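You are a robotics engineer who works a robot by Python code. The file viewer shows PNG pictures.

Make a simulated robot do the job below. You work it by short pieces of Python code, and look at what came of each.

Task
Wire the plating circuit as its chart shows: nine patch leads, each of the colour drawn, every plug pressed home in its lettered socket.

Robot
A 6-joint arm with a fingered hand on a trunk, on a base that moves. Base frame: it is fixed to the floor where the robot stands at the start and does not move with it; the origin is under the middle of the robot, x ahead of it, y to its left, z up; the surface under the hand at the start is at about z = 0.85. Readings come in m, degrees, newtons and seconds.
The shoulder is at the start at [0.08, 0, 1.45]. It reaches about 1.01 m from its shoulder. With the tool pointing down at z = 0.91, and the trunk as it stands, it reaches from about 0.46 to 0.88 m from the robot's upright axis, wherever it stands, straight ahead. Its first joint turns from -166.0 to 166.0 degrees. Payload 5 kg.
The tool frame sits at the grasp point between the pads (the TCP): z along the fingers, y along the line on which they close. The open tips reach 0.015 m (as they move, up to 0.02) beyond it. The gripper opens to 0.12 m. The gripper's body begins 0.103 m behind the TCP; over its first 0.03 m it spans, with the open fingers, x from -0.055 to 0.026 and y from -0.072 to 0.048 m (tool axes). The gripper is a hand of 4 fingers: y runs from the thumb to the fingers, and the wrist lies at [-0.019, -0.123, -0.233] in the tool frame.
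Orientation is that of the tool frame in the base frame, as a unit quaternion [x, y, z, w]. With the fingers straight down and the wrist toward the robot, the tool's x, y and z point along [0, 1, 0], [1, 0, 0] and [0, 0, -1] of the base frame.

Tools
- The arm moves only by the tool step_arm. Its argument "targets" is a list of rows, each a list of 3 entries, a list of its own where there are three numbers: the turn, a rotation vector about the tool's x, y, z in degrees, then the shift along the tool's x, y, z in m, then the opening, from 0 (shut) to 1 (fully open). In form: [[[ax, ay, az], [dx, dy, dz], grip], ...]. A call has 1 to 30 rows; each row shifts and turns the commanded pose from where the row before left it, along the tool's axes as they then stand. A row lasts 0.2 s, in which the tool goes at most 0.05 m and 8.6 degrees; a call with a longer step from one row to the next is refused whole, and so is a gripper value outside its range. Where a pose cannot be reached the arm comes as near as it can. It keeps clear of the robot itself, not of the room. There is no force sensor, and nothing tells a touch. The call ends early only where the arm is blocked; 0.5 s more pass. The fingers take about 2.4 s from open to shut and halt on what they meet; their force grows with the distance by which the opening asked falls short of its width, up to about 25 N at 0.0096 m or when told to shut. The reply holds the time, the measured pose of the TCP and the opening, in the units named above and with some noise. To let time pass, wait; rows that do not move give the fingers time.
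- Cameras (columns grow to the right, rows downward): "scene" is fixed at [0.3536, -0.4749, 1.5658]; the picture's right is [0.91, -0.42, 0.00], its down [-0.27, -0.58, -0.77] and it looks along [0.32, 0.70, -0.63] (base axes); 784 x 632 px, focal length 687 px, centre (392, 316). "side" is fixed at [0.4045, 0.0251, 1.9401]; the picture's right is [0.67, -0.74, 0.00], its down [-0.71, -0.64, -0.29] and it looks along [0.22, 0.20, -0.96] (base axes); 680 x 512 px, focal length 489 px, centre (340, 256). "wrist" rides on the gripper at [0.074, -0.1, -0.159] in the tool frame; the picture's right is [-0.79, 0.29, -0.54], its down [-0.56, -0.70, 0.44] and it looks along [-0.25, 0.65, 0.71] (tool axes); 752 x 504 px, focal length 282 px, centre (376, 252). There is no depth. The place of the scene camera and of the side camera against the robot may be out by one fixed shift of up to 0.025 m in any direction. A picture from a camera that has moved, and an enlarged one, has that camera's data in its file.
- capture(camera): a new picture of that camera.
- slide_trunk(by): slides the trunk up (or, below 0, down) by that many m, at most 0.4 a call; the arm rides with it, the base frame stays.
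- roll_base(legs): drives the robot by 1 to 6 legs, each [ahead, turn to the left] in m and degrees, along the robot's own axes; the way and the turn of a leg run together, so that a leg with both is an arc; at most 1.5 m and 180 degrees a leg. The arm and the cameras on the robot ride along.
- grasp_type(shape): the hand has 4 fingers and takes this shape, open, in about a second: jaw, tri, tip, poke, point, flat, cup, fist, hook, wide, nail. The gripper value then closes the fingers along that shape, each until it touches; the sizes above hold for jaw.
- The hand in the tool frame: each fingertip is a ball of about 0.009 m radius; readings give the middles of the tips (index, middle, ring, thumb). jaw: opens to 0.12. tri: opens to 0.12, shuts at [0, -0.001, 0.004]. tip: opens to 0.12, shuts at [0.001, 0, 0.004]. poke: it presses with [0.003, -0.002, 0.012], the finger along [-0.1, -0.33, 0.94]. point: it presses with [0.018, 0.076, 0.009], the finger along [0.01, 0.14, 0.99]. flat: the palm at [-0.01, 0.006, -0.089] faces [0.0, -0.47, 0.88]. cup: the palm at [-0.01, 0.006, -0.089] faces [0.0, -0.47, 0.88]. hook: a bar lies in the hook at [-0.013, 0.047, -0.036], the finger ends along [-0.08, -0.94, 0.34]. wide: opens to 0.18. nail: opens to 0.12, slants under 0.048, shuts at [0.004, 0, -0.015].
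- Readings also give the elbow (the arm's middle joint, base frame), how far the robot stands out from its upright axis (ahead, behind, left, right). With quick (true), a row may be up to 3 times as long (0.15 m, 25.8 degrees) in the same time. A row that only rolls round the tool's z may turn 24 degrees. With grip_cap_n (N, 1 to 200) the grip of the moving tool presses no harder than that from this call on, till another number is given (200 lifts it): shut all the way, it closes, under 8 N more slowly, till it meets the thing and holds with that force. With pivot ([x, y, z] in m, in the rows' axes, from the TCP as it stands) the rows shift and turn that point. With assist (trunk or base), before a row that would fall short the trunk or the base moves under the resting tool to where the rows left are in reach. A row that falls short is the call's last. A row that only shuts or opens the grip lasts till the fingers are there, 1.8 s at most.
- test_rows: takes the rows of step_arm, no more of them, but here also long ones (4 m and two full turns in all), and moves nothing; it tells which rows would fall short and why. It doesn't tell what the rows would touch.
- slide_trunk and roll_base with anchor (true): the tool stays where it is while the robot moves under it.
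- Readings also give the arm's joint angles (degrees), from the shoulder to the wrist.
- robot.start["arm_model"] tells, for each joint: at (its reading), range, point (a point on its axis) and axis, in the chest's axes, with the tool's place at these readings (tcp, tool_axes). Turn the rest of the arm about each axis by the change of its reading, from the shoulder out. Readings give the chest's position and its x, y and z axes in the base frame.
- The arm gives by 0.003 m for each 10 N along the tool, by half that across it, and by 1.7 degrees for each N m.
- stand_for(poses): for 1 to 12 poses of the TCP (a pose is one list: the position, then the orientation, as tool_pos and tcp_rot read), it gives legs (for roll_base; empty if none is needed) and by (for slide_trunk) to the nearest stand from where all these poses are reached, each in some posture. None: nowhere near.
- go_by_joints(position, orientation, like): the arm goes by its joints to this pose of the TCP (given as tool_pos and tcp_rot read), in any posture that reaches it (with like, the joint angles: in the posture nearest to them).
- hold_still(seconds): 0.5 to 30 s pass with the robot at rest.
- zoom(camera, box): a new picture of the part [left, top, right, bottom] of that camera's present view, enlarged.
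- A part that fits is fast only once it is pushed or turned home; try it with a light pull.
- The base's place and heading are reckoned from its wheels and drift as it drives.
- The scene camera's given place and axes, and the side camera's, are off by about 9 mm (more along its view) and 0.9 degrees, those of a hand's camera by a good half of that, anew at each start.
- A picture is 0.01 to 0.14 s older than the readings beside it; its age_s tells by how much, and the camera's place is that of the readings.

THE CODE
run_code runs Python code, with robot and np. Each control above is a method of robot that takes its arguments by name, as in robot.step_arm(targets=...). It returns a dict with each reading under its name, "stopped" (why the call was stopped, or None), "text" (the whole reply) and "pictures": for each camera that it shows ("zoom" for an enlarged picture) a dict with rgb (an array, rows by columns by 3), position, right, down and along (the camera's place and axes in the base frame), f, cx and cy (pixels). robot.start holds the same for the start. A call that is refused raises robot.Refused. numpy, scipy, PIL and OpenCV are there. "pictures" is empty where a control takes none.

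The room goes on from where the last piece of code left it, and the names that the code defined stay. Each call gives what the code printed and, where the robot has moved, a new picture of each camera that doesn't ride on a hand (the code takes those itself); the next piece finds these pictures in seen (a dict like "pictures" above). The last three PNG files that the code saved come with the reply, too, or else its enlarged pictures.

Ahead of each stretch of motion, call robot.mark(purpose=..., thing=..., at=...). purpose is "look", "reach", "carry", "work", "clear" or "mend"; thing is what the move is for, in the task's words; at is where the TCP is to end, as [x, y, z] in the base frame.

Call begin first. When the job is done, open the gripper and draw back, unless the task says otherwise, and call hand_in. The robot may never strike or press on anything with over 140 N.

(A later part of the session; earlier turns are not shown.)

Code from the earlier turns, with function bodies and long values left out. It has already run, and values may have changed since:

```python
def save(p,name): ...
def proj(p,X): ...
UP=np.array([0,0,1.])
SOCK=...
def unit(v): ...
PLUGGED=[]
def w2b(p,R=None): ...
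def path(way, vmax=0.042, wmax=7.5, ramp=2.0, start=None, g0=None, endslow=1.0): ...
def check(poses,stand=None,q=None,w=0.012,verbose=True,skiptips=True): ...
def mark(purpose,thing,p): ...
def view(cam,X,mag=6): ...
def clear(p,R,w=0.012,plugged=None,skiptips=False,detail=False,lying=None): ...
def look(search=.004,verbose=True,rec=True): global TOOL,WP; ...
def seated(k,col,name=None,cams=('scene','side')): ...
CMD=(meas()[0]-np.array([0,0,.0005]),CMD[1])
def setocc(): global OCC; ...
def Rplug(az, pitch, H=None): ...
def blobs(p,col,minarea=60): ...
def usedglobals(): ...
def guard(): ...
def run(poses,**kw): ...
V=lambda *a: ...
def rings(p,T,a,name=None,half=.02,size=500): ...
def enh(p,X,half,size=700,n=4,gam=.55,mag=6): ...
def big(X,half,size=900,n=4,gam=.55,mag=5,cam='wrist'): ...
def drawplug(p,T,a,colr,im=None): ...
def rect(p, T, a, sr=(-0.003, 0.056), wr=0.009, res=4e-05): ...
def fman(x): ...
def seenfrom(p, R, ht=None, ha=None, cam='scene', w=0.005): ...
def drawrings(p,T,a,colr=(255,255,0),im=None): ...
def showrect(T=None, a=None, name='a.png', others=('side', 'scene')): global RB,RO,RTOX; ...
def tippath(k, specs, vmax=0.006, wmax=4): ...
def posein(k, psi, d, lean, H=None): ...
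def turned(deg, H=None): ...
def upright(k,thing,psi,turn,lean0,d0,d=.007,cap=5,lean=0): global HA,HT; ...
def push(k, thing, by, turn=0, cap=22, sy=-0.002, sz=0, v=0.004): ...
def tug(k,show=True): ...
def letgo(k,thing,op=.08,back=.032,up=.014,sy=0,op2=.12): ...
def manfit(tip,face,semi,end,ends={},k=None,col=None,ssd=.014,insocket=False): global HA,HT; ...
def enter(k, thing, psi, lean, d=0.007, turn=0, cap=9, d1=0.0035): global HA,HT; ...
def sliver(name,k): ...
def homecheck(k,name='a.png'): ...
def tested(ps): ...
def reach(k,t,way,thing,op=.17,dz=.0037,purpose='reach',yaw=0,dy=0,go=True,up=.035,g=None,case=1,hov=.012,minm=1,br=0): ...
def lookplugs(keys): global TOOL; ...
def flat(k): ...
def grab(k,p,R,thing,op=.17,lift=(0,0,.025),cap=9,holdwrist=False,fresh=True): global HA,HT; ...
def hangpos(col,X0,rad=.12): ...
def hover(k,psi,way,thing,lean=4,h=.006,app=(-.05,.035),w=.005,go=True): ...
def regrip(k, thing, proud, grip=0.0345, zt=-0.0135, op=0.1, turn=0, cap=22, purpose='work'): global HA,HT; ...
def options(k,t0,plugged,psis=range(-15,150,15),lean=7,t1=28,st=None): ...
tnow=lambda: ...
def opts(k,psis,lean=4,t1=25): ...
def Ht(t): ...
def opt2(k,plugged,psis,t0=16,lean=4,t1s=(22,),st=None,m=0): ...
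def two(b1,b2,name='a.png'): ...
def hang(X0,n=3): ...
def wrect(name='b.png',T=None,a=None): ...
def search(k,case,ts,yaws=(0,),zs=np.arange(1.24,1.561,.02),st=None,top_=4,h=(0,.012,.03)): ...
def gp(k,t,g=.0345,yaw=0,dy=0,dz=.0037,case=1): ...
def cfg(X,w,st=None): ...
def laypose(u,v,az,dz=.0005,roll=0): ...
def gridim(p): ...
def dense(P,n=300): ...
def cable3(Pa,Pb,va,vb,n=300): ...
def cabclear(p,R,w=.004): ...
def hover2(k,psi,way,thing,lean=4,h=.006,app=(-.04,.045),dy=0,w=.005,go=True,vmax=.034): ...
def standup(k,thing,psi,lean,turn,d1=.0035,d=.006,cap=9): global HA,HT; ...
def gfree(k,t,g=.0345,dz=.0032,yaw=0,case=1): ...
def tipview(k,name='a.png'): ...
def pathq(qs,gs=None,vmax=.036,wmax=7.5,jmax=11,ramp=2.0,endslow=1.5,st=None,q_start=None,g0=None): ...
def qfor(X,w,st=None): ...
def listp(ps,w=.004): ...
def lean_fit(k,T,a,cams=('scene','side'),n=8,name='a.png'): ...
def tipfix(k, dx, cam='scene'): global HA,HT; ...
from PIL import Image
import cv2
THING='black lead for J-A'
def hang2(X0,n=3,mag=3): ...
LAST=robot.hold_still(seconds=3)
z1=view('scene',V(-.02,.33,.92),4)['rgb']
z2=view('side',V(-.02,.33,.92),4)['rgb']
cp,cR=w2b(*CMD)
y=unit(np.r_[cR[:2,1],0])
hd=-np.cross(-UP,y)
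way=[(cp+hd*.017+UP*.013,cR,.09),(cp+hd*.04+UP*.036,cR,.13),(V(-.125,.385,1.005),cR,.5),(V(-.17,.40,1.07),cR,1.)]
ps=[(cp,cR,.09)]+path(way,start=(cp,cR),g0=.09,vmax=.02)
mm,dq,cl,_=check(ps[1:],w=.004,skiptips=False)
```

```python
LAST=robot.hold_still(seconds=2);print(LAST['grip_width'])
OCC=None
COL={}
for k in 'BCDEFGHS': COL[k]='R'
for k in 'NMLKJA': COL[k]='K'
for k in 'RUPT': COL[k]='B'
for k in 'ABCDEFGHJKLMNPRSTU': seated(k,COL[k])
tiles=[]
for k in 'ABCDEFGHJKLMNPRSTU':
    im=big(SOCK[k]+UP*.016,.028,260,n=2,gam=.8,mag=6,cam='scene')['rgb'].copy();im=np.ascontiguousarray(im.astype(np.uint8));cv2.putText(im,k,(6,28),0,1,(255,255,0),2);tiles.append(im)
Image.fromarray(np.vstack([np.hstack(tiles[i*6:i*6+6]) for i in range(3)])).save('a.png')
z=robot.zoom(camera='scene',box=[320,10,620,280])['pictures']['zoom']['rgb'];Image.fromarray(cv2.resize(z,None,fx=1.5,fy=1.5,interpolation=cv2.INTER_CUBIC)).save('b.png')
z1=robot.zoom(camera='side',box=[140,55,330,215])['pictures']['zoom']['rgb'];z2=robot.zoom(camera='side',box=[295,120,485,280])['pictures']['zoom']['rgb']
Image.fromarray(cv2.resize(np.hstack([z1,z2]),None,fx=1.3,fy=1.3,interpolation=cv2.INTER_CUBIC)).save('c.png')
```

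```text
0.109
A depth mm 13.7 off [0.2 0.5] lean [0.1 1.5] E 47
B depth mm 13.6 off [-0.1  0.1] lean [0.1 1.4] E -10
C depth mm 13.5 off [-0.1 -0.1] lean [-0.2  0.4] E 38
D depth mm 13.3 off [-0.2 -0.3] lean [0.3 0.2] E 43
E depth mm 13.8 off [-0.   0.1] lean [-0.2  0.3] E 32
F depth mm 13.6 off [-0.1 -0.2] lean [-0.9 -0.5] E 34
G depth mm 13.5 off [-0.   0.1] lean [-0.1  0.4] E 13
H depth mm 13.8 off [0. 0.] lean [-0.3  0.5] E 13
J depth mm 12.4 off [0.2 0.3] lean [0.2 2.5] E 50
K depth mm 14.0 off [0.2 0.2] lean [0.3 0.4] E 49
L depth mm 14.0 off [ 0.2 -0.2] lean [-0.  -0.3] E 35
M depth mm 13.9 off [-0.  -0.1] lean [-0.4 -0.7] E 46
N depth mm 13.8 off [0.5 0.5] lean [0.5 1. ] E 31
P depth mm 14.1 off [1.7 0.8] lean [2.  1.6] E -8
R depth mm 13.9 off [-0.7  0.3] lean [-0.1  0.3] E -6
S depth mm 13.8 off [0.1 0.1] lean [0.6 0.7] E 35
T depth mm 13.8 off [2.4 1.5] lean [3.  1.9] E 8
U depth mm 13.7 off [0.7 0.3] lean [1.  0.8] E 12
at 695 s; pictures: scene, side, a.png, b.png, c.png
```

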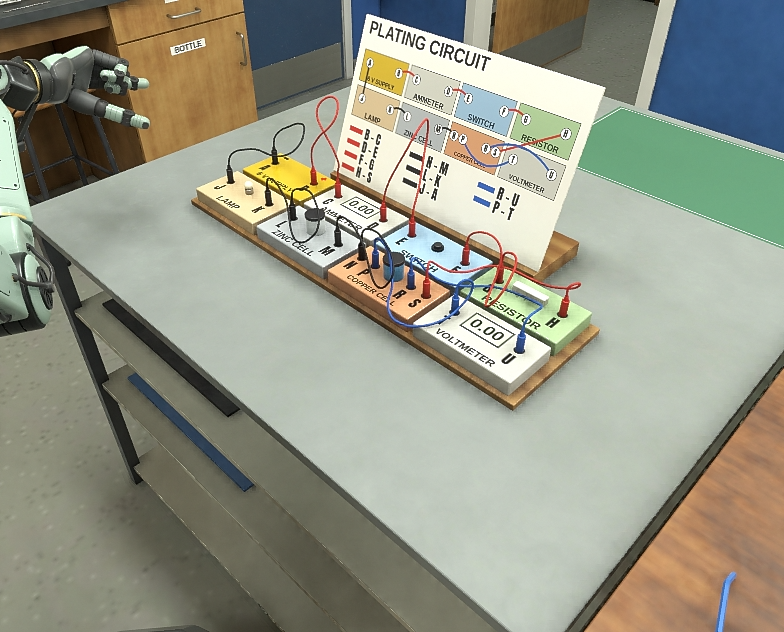

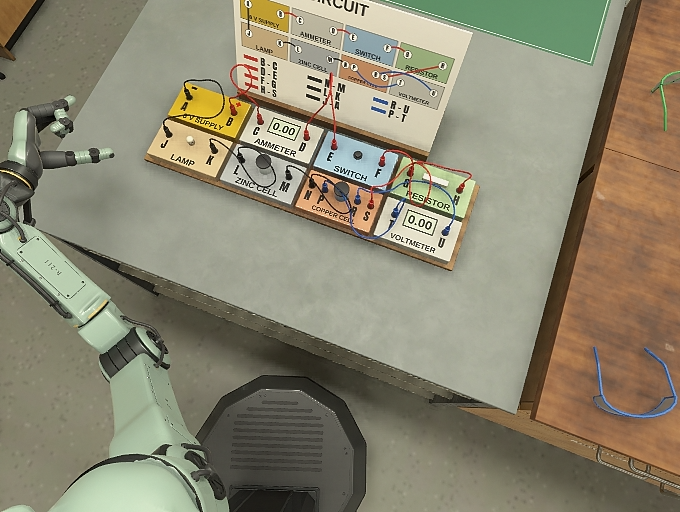

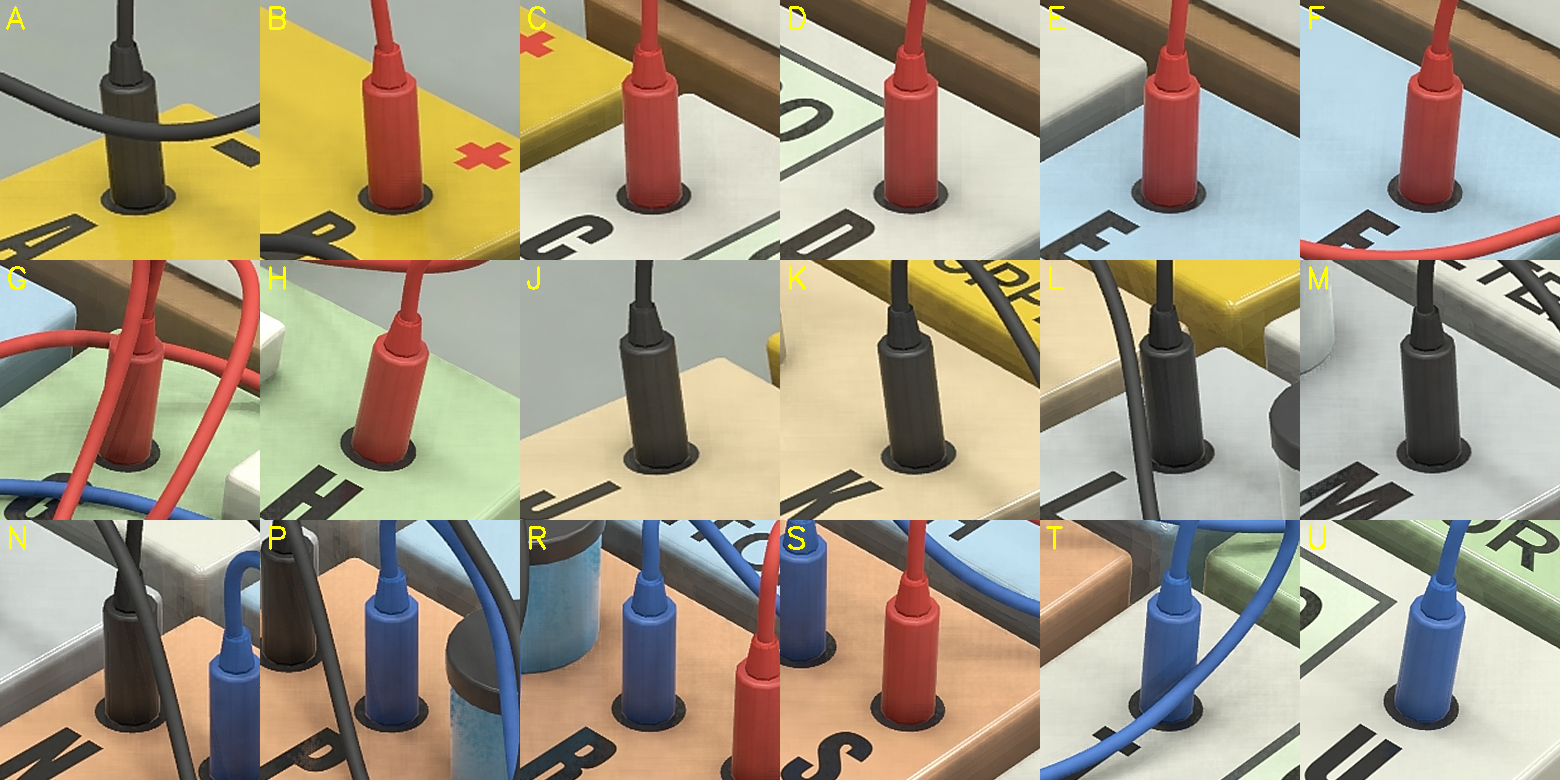

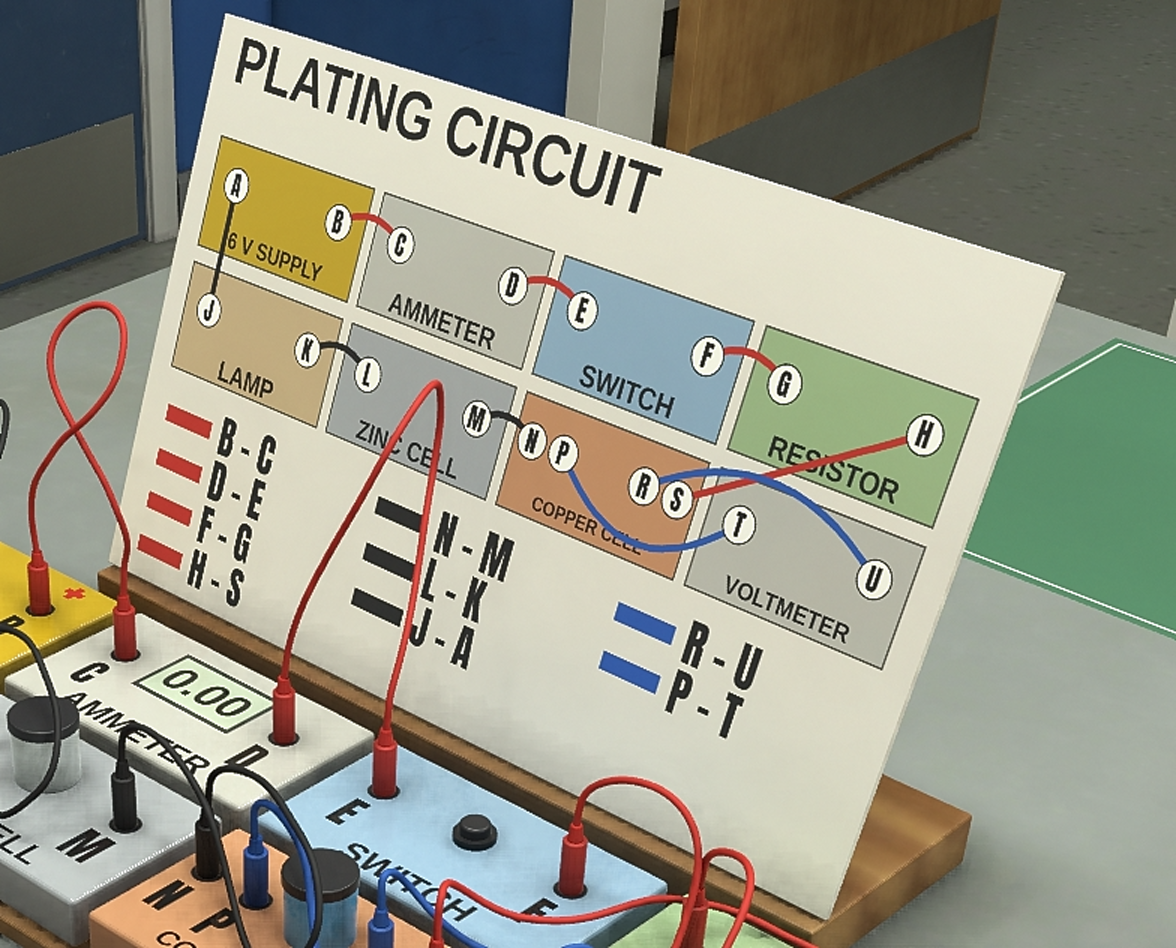

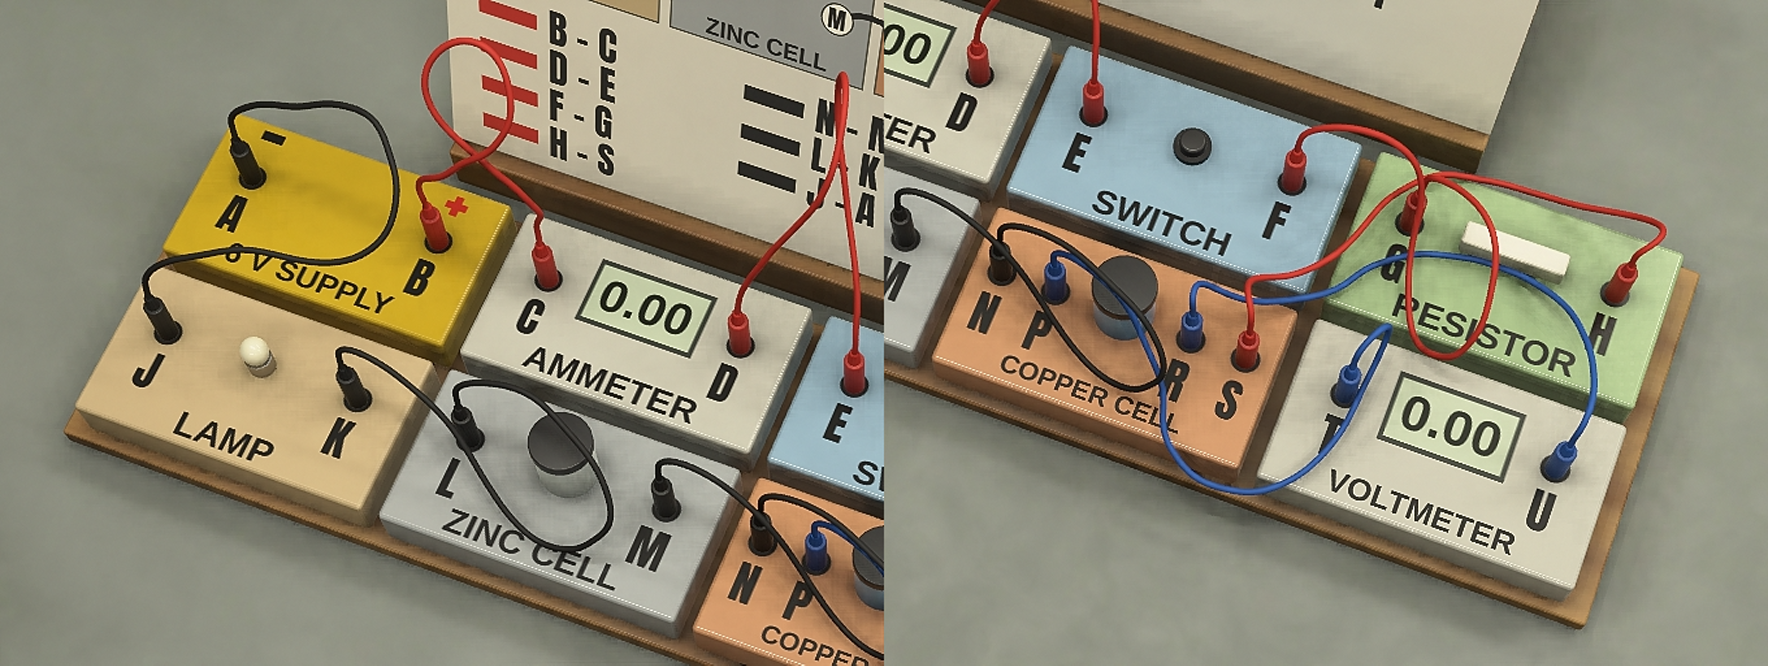

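```python
look();save(WP,'b.png')
OCC=None
rows=[]
for k in 'JKA':
    t=[]
    for c in('wrist','scene','side'):
        pp=big(SOCK[k]+UP*.017,.026,400,n=3,gam=.7,mag=6,cam=c);im=np.ascontiguousarray(pp['rgb'].astype(np.uint8))
        for zz,rr in((0,.006),(.0281,.006),(.0361,.0028)):
            th=np.linspace(0,2*np.pi,24,endpoint=False);X=SOCK[k]+np.c_[rr*np.cos(th),rr*np.sin(th),np.full(24,zz)]
            for uv in proj(pp,X): cv2.circle(im,(int(round(uv[0]*8)),int(round(uv[1]*8))),6,(0,255,0),-1,cv2.LINE_AA,3)
        t.append(im)
    rows.append(np.hstack(t))
Image.fromarray(np.vstack(rows)).save('a.png')
for i in range(3): seated('J','K')
seated('J','K',cams=('wrist','scene','side'));seated('K','K',cams=('wrist','scene','side'));seated('A','K',cams=('wrist','scene','side'))
```

```text
sockets - chart 24 / 24 res 0.14 cam shift [ 0.07  0.8  -0.89] [-0.08 -0.11 -0.02] sd [0.94 1.16 1.21]
J depth mm 12.5 off [0.2 0.3] lean [0.1 2.4] E 50
J depth mm 12.5 off [0.2 0.3] lean [0.2 2.5] E 50
J depth mm 12.5 off [0.2 0.3] lean [0.2 2.5] E 50
J depth mm 13.8 off [-0.   0.2] lean [-0.9  1.1] E 75
K depth mm 14.0 off [0.2 0.2] lean [0.2 0.2] E 72
A depth mm 13.6 off [0.1 0.1] lean [-0.2  1. ] E 77
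at 710 s; pictures: b.png, a.png
```

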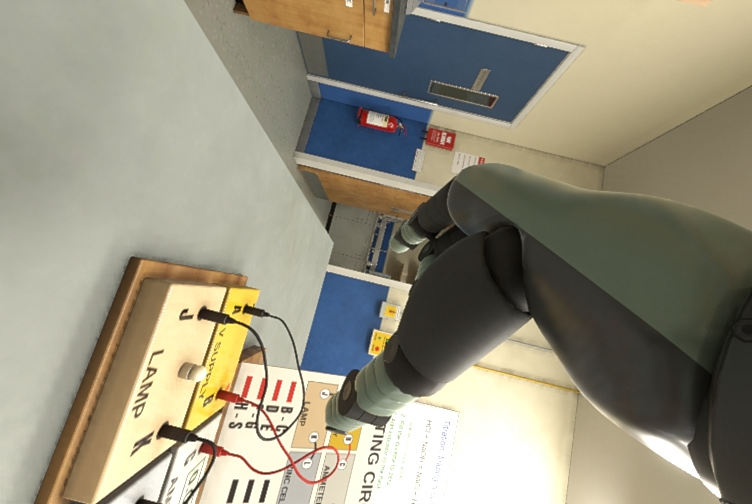

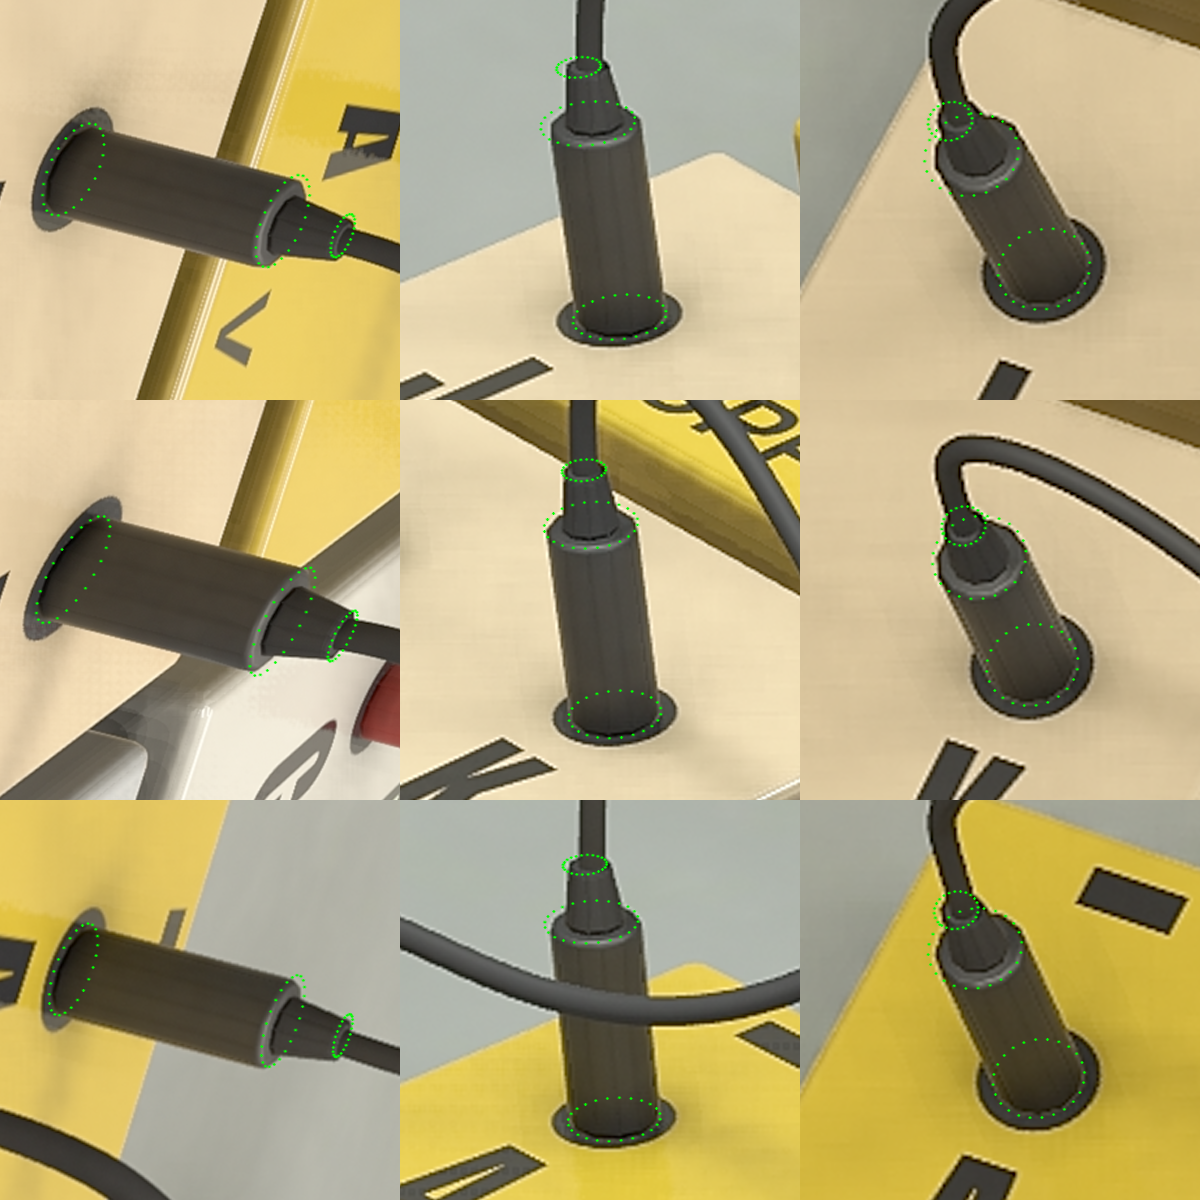

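```python
s0=robot.start['pictures']
rows=[]
for c in('scene','side'):
    now=robot.capture(camera=c)['pictures'][c]['rgb'];a=np.asarray(s0[c]['rgb'])
    rows.append(cv2.resize(np.hstack([a,now]),(1500,int(1500*a.shape[0]/(2*a.shape[1])))))
Image.fromarray(np.vstack(rows).astype(np.uint8)).save('a.png');print(LAST['grip_width'])
```

```text
0.109
at 712 s; pictures: a.png
```

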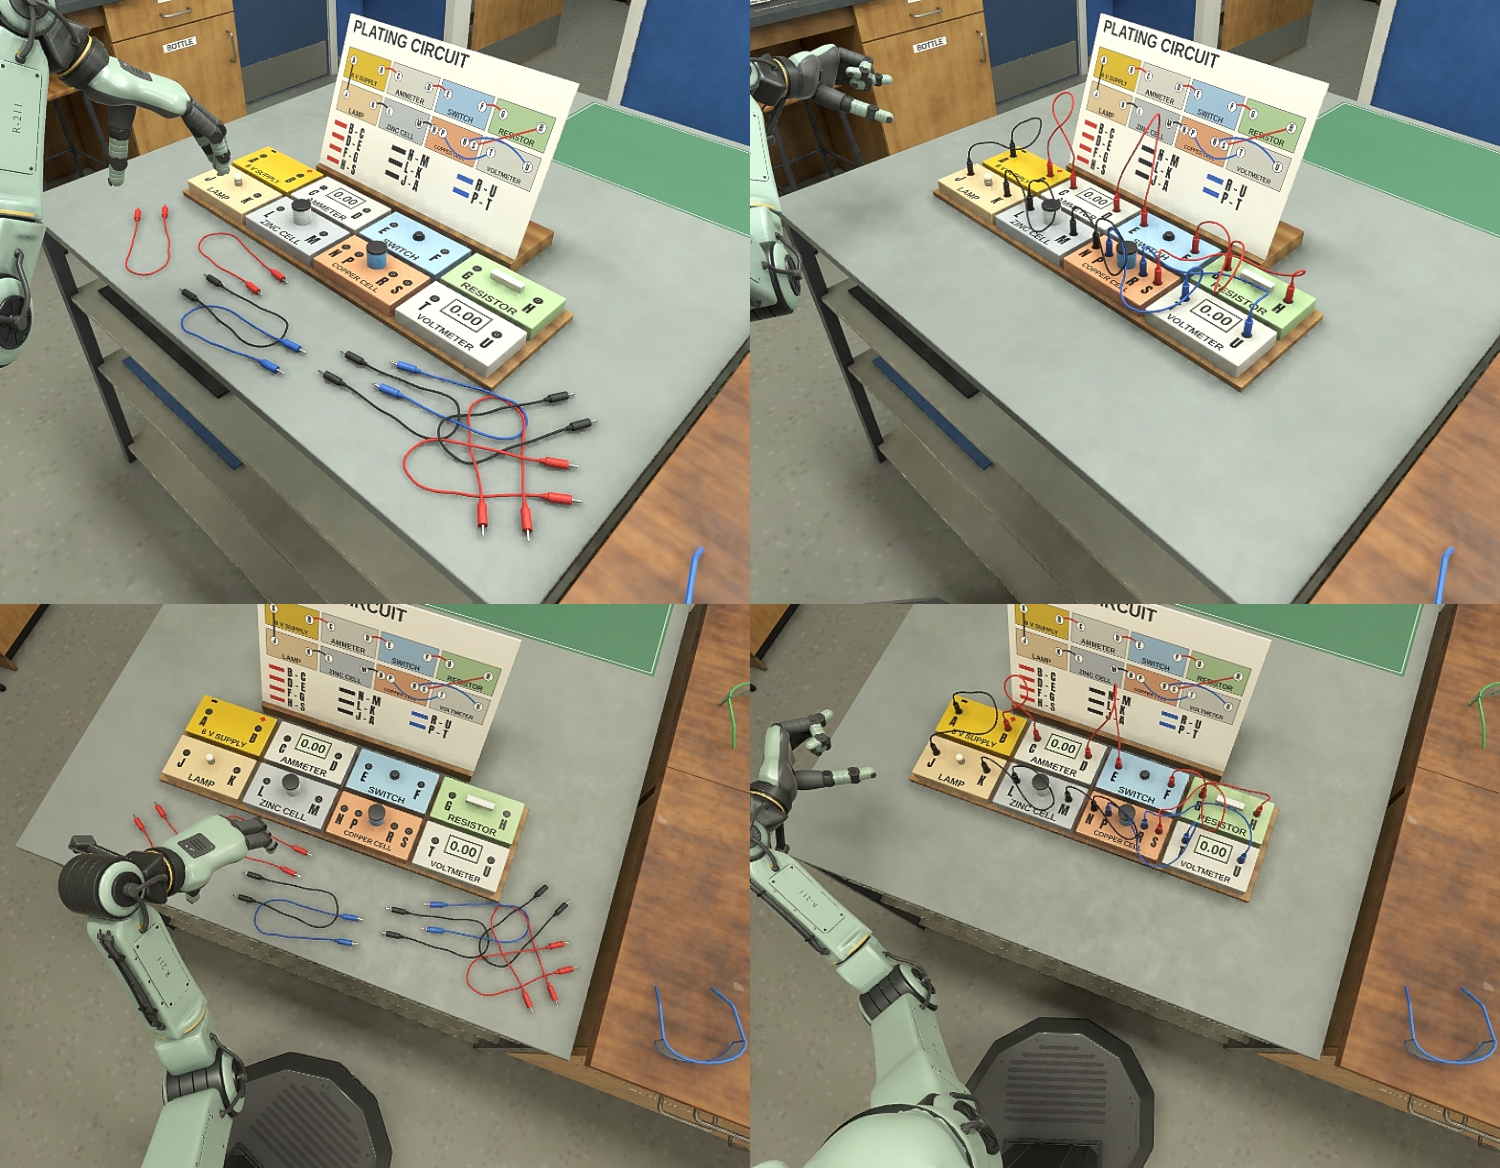

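Request:
hand_in()

```text
Handed in.
```

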